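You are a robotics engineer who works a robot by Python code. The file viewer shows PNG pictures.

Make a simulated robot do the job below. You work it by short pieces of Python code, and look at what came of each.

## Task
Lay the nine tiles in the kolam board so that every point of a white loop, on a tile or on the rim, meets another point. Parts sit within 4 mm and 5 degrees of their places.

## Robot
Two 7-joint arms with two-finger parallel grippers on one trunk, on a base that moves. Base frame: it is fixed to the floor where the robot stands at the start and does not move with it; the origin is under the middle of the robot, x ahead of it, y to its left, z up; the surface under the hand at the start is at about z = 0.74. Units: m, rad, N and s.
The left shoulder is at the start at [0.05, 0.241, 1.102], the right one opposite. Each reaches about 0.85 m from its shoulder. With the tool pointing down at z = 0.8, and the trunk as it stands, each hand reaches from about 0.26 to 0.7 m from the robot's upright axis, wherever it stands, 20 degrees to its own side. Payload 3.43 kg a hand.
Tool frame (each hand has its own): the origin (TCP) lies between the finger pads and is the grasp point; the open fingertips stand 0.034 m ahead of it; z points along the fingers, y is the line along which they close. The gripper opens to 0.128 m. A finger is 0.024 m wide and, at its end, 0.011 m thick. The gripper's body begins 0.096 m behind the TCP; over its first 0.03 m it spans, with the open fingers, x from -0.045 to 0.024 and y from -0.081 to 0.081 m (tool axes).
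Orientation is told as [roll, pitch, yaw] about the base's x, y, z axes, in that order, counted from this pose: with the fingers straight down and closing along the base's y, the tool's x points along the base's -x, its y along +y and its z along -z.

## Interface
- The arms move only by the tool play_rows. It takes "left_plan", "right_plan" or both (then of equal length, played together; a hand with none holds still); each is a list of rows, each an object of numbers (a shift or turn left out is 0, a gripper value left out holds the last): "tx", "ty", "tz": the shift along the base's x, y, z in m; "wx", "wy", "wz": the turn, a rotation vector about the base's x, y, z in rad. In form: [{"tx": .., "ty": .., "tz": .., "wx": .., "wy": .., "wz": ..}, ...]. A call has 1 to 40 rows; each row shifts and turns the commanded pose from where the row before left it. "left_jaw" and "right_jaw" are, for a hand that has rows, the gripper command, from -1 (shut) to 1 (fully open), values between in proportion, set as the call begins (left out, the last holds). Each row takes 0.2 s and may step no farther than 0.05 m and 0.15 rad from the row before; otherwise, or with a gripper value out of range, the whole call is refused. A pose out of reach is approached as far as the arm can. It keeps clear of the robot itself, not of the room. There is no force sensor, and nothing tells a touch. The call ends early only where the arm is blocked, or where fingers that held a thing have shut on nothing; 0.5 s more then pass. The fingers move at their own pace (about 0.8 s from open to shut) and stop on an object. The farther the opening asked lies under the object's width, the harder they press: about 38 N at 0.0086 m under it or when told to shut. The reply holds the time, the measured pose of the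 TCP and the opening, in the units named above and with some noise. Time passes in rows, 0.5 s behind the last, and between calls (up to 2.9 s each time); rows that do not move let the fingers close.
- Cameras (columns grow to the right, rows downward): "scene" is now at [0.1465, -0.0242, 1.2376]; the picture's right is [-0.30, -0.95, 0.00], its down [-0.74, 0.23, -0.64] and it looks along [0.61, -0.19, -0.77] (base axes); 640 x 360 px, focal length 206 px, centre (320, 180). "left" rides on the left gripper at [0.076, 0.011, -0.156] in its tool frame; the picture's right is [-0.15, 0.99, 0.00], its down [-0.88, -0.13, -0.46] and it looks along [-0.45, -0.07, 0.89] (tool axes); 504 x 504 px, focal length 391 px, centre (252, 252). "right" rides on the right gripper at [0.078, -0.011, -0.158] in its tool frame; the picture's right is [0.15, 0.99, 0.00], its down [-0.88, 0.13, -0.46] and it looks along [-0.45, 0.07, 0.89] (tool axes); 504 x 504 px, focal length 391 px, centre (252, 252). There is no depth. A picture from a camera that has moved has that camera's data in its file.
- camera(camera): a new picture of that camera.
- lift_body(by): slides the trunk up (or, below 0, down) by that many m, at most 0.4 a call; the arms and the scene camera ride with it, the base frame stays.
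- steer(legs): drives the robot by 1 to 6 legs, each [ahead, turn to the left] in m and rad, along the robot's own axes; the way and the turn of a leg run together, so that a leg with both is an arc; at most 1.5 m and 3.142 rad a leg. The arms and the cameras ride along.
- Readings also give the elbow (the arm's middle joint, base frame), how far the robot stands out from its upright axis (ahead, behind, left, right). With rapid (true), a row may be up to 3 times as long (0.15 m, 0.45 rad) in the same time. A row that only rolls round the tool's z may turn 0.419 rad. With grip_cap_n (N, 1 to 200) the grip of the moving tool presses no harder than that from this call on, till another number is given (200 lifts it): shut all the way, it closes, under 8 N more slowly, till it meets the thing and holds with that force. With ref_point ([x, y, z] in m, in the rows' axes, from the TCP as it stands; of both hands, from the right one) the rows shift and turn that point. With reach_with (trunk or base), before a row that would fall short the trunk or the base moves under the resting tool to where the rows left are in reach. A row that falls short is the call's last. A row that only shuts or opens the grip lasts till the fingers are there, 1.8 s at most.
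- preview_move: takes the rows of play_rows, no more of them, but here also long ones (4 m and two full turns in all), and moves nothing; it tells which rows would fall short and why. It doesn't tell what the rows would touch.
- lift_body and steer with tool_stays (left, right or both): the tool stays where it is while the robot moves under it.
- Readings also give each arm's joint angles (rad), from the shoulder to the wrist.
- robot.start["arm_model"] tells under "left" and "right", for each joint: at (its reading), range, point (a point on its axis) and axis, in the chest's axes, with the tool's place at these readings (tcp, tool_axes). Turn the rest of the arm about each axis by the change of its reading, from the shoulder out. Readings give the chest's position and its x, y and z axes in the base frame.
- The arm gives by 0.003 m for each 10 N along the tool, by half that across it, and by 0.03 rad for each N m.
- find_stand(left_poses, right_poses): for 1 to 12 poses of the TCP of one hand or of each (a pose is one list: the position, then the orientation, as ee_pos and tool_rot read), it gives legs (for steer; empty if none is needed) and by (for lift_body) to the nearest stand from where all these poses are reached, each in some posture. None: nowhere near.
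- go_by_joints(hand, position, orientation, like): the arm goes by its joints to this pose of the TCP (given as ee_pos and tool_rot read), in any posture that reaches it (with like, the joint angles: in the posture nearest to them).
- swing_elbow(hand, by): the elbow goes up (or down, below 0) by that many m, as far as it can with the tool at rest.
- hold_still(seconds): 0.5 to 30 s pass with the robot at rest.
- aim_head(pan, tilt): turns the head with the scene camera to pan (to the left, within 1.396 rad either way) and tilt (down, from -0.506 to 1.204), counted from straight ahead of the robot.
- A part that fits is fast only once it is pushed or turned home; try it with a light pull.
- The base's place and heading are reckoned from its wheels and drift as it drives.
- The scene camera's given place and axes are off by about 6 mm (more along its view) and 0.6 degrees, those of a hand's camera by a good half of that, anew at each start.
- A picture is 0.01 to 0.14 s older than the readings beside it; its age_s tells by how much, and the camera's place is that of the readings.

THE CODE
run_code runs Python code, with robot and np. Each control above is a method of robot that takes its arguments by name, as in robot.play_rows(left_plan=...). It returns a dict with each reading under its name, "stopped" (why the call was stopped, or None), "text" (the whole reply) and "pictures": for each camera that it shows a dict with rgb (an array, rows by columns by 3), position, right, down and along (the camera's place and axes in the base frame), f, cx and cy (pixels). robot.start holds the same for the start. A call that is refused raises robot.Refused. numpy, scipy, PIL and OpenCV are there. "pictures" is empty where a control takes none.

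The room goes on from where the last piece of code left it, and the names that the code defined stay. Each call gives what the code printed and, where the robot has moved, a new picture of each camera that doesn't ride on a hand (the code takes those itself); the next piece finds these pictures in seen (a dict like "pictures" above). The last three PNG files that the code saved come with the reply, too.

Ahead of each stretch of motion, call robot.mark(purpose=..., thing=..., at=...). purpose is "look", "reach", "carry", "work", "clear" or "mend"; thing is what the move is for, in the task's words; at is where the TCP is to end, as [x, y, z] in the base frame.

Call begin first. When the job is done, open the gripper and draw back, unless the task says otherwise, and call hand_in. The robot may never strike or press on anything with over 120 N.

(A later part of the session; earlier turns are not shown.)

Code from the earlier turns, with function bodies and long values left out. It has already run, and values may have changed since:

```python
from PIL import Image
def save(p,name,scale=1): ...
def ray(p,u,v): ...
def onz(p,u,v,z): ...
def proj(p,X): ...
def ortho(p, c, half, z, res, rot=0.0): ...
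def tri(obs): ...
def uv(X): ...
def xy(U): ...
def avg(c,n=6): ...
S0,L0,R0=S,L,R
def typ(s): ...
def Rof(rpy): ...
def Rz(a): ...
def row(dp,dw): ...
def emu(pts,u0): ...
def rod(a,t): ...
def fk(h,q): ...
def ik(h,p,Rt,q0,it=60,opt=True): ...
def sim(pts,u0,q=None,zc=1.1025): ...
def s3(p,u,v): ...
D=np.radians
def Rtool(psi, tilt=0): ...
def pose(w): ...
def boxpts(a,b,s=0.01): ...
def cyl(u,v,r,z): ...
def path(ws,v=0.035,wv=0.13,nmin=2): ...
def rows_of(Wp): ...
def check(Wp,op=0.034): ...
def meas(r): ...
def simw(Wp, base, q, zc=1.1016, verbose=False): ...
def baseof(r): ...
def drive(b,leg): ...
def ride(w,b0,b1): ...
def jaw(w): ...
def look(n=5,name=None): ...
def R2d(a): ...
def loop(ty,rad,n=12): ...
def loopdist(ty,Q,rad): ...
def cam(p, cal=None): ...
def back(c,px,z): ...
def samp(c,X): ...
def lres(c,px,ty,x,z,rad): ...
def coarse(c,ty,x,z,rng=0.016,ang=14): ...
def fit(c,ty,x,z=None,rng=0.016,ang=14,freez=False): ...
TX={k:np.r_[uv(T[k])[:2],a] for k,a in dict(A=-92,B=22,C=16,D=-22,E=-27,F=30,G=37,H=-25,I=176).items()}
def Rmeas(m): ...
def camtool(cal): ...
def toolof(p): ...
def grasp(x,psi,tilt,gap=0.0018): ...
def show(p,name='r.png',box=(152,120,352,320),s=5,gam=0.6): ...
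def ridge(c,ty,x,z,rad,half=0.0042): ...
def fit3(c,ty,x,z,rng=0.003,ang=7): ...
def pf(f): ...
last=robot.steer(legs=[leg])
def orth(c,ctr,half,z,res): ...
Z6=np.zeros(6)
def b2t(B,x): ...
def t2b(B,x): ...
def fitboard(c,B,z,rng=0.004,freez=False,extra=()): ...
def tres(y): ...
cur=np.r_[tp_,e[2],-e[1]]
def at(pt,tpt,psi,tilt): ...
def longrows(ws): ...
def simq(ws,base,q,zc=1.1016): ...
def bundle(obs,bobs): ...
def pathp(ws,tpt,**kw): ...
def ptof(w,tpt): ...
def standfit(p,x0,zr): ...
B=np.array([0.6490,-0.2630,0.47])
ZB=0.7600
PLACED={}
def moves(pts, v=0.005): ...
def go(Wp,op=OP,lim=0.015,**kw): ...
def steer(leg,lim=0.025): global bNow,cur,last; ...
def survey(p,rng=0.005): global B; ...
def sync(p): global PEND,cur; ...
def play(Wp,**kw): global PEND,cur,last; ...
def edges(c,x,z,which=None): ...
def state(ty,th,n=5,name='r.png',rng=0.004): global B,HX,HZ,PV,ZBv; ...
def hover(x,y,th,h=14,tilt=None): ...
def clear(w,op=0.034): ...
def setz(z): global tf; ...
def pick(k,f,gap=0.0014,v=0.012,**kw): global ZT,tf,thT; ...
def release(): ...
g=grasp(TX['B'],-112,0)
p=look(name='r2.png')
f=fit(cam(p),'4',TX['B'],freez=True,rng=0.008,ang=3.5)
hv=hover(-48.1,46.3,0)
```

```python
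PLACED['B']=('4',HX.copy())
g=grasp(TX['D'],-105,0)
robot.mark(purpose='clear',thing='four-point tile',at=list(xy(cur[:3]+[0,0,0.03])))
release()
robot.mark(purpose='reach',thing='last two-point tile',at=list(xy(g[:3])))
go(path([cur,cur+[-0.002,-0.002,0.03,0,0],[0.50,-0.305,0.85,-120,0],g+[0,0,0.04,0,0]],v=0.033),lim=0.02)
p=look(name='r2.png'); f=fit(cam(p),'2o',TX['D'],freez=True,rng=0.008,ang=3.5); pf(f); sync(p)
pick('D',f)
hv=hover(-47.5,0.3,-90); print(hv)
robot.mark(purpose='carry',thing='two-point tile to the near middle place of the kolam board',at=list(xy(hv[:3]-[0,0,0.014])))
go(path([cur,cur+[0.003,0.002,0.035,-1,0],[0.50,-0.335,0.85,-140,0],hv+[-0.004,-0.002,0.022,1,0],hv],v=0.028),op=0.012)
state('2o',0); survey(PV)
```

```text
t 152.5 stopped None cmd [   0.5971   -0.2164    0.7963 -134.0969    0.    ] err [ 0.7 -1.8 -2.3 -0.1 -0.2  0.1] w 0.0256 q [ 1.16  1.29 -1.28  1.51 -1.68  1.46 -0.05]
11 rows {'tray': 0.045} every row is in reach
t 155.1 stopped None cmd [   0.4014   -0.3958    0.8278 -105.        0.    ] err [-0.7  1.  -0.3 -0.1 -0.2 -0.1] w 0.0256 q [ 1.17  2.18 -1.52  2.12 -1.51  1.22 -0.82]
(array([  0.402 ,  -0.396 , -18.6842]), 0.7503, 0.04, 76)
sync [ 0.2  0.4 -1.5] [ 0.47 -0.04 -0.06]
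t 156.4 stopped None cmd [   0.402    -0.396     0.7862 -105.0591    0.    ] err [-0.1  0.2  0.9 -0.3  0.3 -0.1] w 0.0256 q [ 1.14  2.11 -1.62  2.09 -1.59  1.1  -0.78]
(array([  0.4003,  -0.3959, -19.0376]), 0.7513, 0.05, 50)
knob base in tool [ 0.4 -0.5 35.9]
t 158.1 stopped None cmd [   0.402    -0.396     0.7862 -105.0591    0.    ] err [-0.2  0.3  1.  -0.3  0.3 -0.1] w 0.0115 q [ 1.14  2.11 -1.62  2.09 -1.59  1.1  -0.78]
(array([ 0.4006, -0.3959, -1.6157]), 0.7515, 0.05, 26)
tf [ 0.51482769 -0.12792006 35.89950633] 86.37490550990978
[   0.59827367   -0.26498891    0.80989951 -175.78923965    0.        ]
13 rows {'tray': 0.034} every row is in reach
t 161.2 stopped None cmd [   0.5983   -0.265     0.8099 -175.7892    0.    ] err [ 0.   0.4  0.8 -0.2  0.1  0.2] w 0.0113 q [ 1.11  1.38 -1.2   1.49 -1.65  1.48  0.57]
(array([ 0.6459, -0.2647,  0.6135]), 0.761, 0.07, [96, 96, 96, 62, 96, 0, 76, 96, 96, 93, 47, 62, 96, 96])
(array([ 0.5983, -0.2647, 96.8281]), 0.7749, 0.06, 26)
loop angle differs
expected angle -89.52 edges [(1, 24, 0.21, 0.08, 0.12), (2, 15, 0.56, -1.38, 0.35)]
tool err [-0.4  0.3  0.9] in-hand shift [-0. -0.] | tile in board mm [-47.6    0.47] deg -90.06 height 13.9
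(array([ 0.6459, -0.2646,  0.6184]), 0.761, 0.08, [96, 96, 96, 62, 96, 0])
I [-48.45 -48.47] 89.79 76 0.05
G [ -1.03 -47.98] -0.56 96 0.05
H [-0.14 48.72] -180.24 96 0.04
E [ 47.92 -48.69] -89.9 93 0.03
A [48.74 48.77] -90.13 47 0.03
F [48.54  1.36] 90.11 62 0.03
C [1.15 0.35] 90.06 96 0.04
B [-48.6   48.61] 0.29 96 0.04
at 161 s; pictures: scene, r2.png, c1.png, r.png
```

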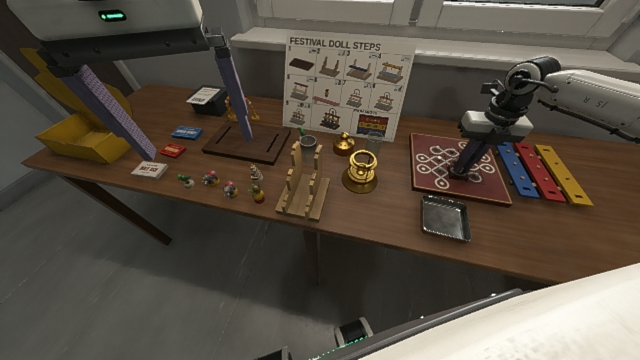

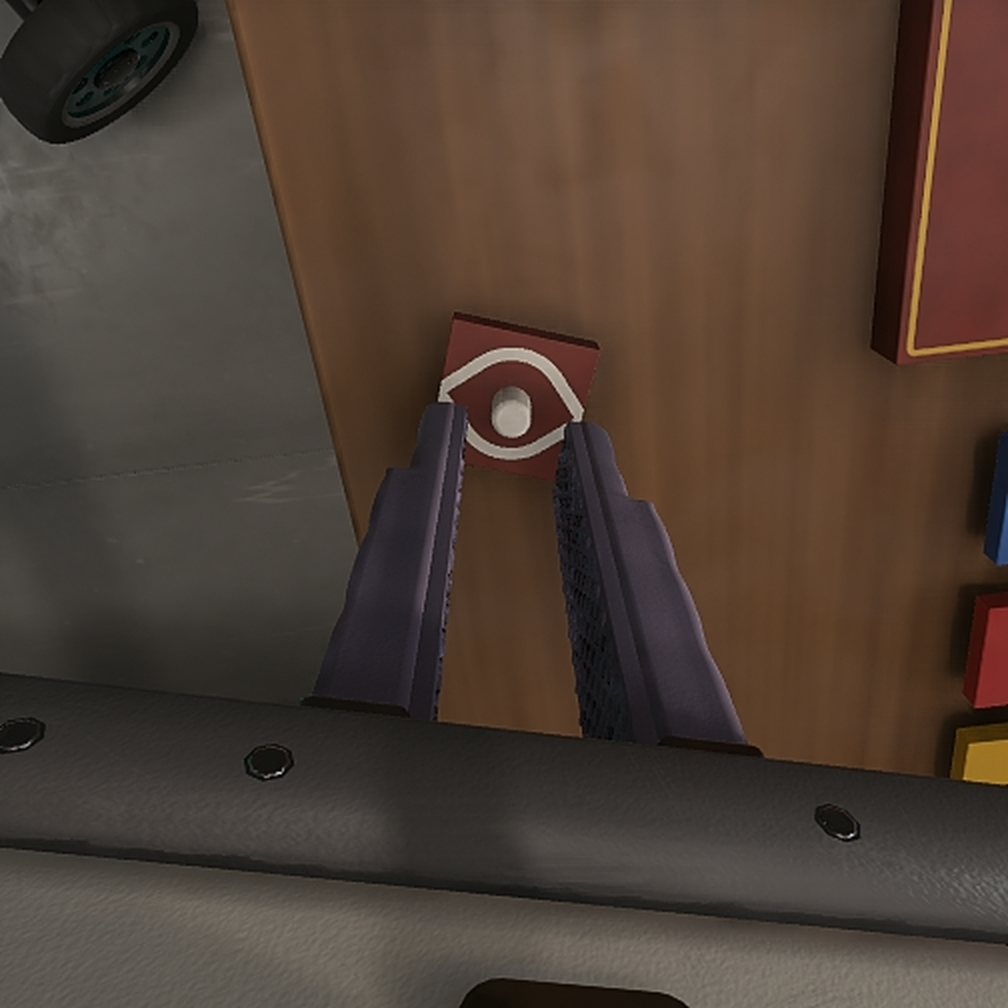

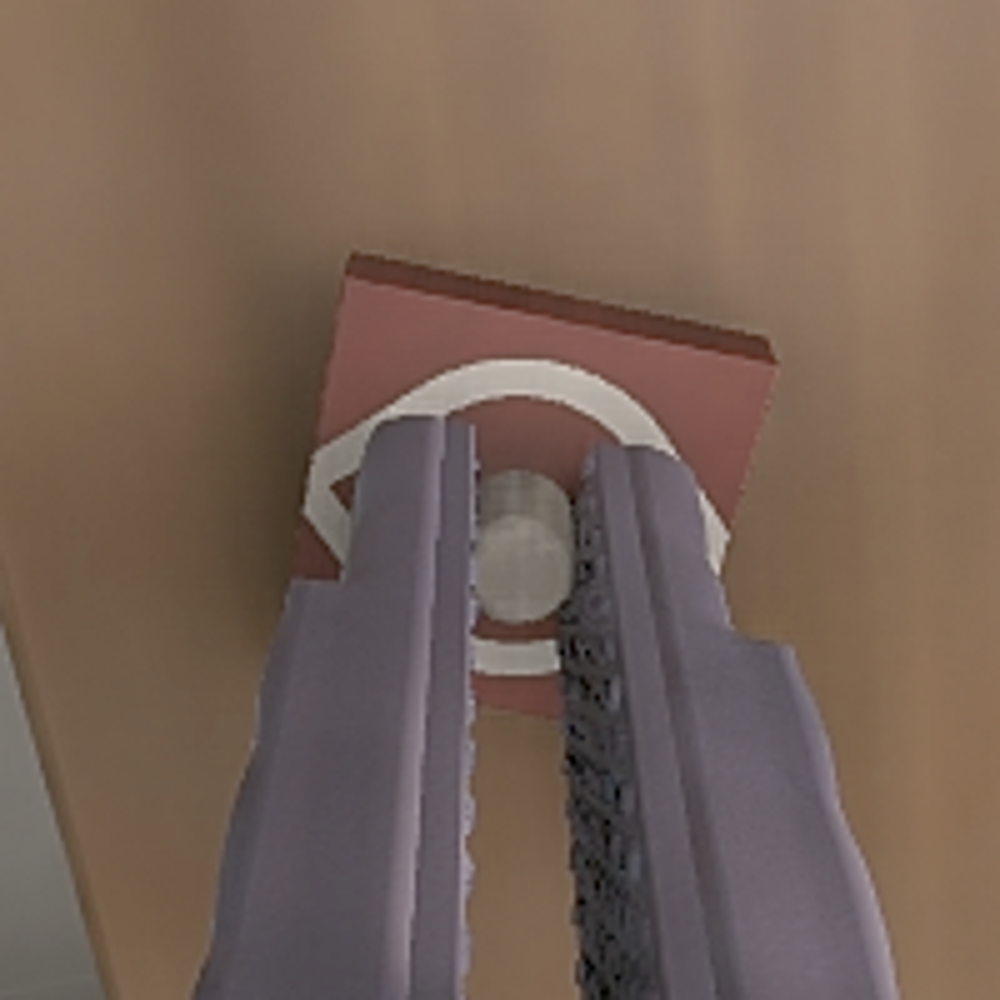

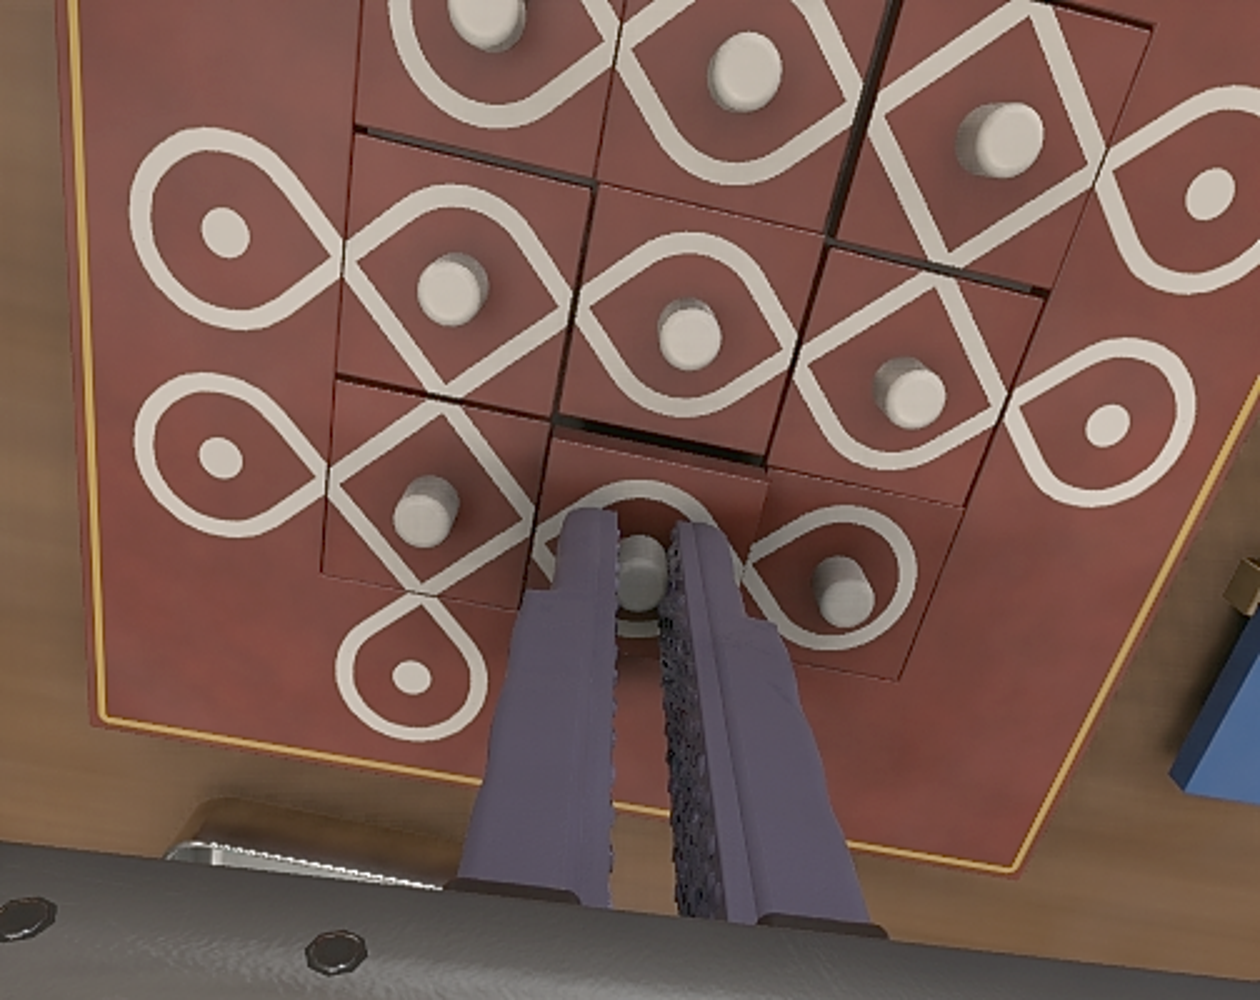

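```python
moves([(-47.6,0.3,-90,7),(-47.7,0.2,-90,-0.4)],v=0.004)
state('2o',0)
```

```text
t 162.4 stopped None cmd [   0.5982   -0.2653    0.7956 -175.7323    0.    ] err [-0.2  0.5  0.4 -0.1 -0.1  0.2] w 0.0113 q [ 1.08  1.38 -1.21  1.48 -1.66  1.45  0.57]
(array([ 0.6457, -0.2651,  0.6433]), 0.7617, 0.06, [96, 96, 96, 51, 96, 0, 66, 96, 96, 91, 45, 59, 96, 96])
(array([  0.598 ,  -0.2655, 435.7199]), 0.7618, 0.06, 25)
loop angle differs
expected angle -89.4 edges [(1, 24, 0.21, 0.08, 0.12)]
tool err [-0.7 -0.3  2.2] in-hand shift [-0. -0.] | tile in board mm [-47.63   0.11] deg -89.96 height 0.2
at 162 s; pictures: scene, r.png
```

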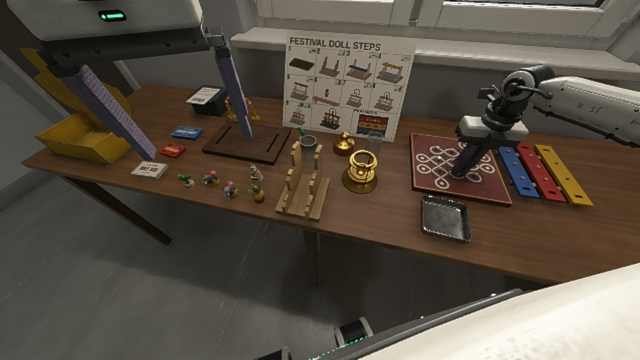

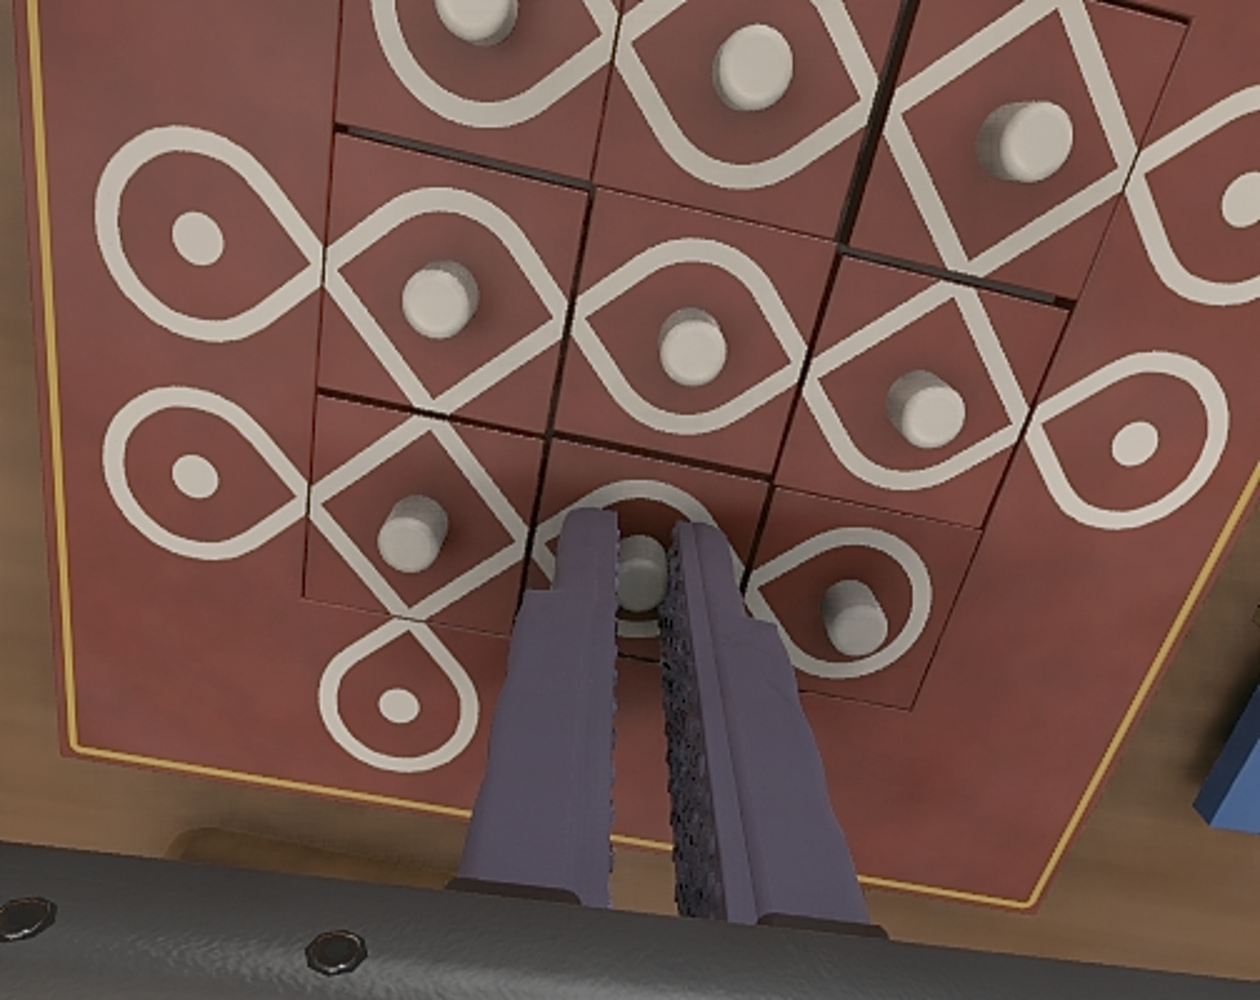

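```python
PLACED['D']=('2o',HX.copy())
up=cur+[0,0,0.155,0,0]
robot.mark(purpose='clear',thing='kolam board',at=list(xy(up[:3])))
release()
play(path([cur,cur+[0,0,0.035,0,0]],v=0.02))
play(path([cur,up],v=0.035),right_jaw=1)
p=look(6); c=cam(p); fb=fitboard(c,B,ZB,0.005,True); pf(fb)
for k,(ty,x) in PLACED.items():
    f=fit(c,ty,b2t(fb['x'],x),z=fb['z'],rng=0.003,ang=3.5,freez=True); f3=fit3(c,ty,b2t(fb['x'],x),fb['z']); h=t2b(fb['x'],f3['x'])
    print(k,ty,(h[:2]*1e3).round(1),'off mm',round(np.linalg.norm(h[:2]-np.round(h[:2]/0.048)*0.048)*1e3,1),'deg',round((h[2]+45)%90-45,1),'dz',round((f['z']-fb['z'])*1e3,1),f['n'])
Image.fromarray(ortho(c,fb['x'],0.14,fb['z'],0.0003,D(fb['x'][2]))).save('c2.png')
S4=avg('scene',8)
a=orth(cam(S0,Z6),(0.6,0.12),(0.29,0.8),0.745,0.001); b=orth(cam(S4,Z6),(0.6,0.12),(0.29,0.8),0.745,0.001)
Image.fromarray(np.vstack([a,b])).save('c1.png')
```

```text
t 162.9 stopped None cmd [   0.5982   -0.2653    0.7956 -175.7323    0.    ] err [-0.   0.4  0.4 -0.2  0.1 -0.3] w 0.0262 q [ 1.08  1.38 -1.21  1.48 -1.64  1.44  0.56]
t 163.9 stopped None cmd [   0.5982   -0.2653    0.8306 -175.7323    0.    ] err [-0.1 -1.2  1.3 -0.2 -0.1 -0.3] w 0.0262 q [ 1.13  1.4  -1.16  1.5  -1.64  1.54  0.56]
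t 165.4 stopped None cmd [   0.5982   -0.2653    0.9506 -175.7323    0.    ] err [ 1.2  0.1 -1.2 -0.1  0.4  0. ] w 0.1278 q [ 1.43  1.36 -1.12  1.46 -1.64  1.88  0.56]
(array([ 0.6468, -0.2654,  0.5882]), 0.7609, 0.09, [96, 96, 96, 96, 96, 16])
I 1 [-48.5 -48.5] off mm 0.7 deg -0.1 dz -0.2 96
G 3 [ -1. -48.] off mm 1.0 deg -0.6 dz 0.0 96
H 3 [-0.1 48.7] off mm 0.8 deg -0.4 dz 0.1 96
E 4 [ 48.  -48.7] off mm 0.7 deg 0.1 dz 0.3 94
A 1 [48.7 48.8] off mm 1.1 deg -0.1 dz -0.2 71
F 2o [48.5  1.4] off mm 1.5 deg 0.1 dz 0.0 96
C 2o [1.1 0.4] off mm 1.2 deg 0.1 dz 0.1 96
B 4 [-48.6  48.6] off mm 0.9 deg 0.3 dz 0.1 96
D 2o [-47.6   0.3] off mm 0.5 deg 0.1 dz 0.2 96
at 165 s; pictures: scene, c2.png, c1.png
```

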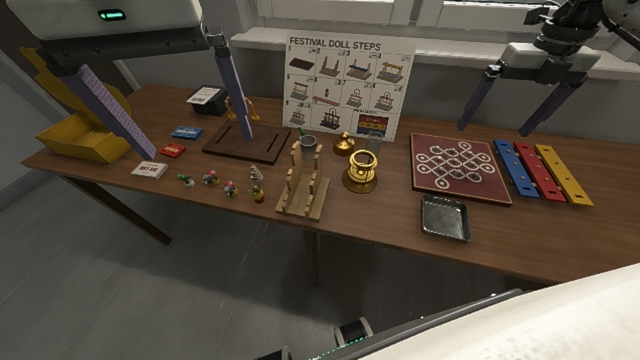

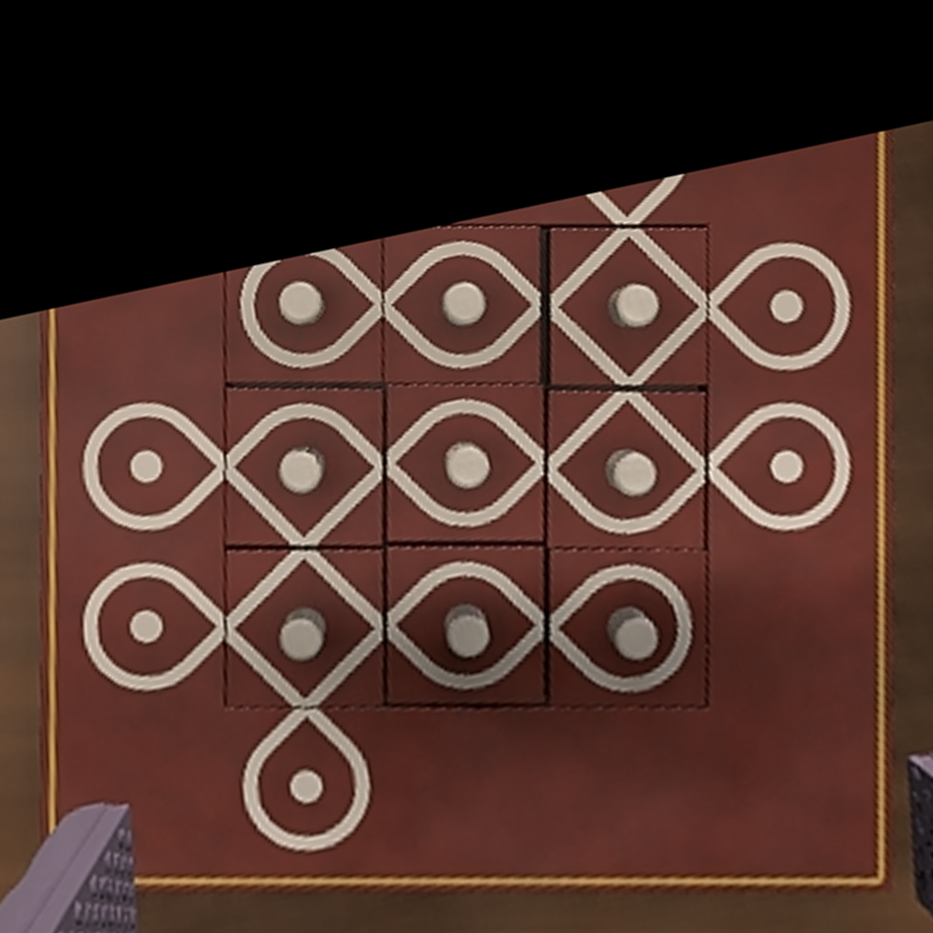

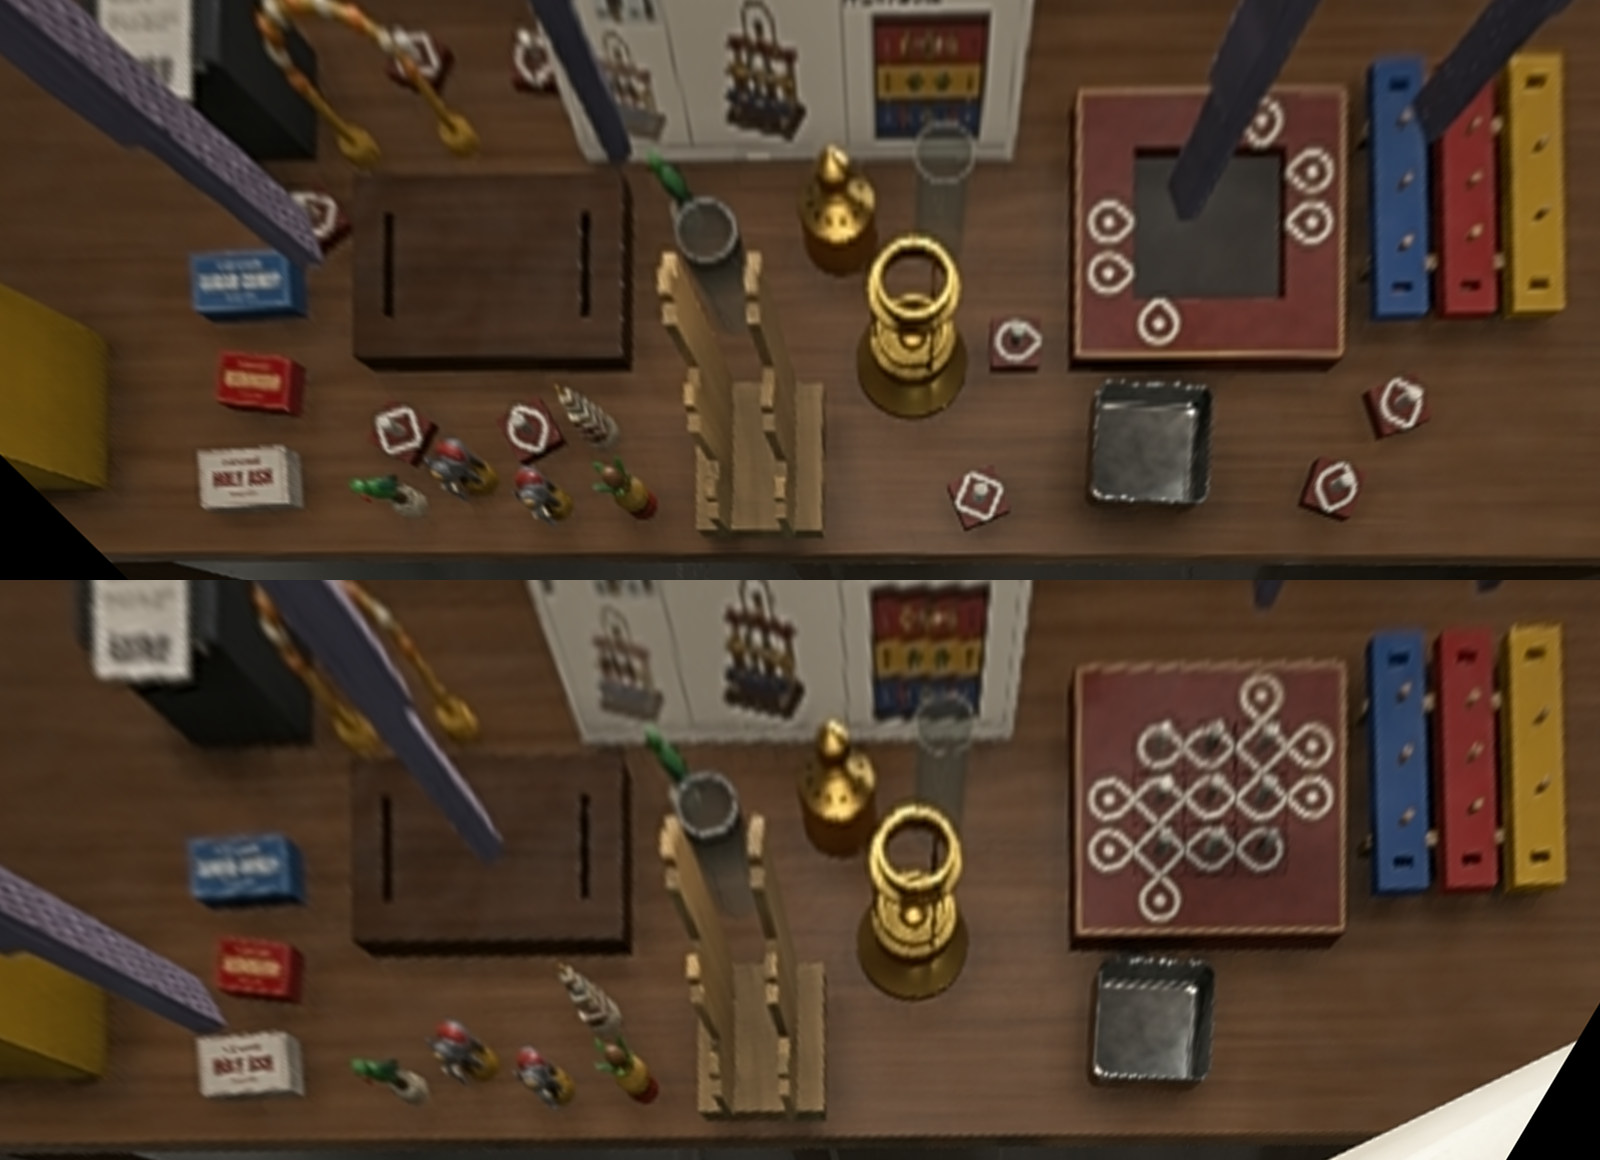

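Request:
hand_in()

```text
Handed in.
```

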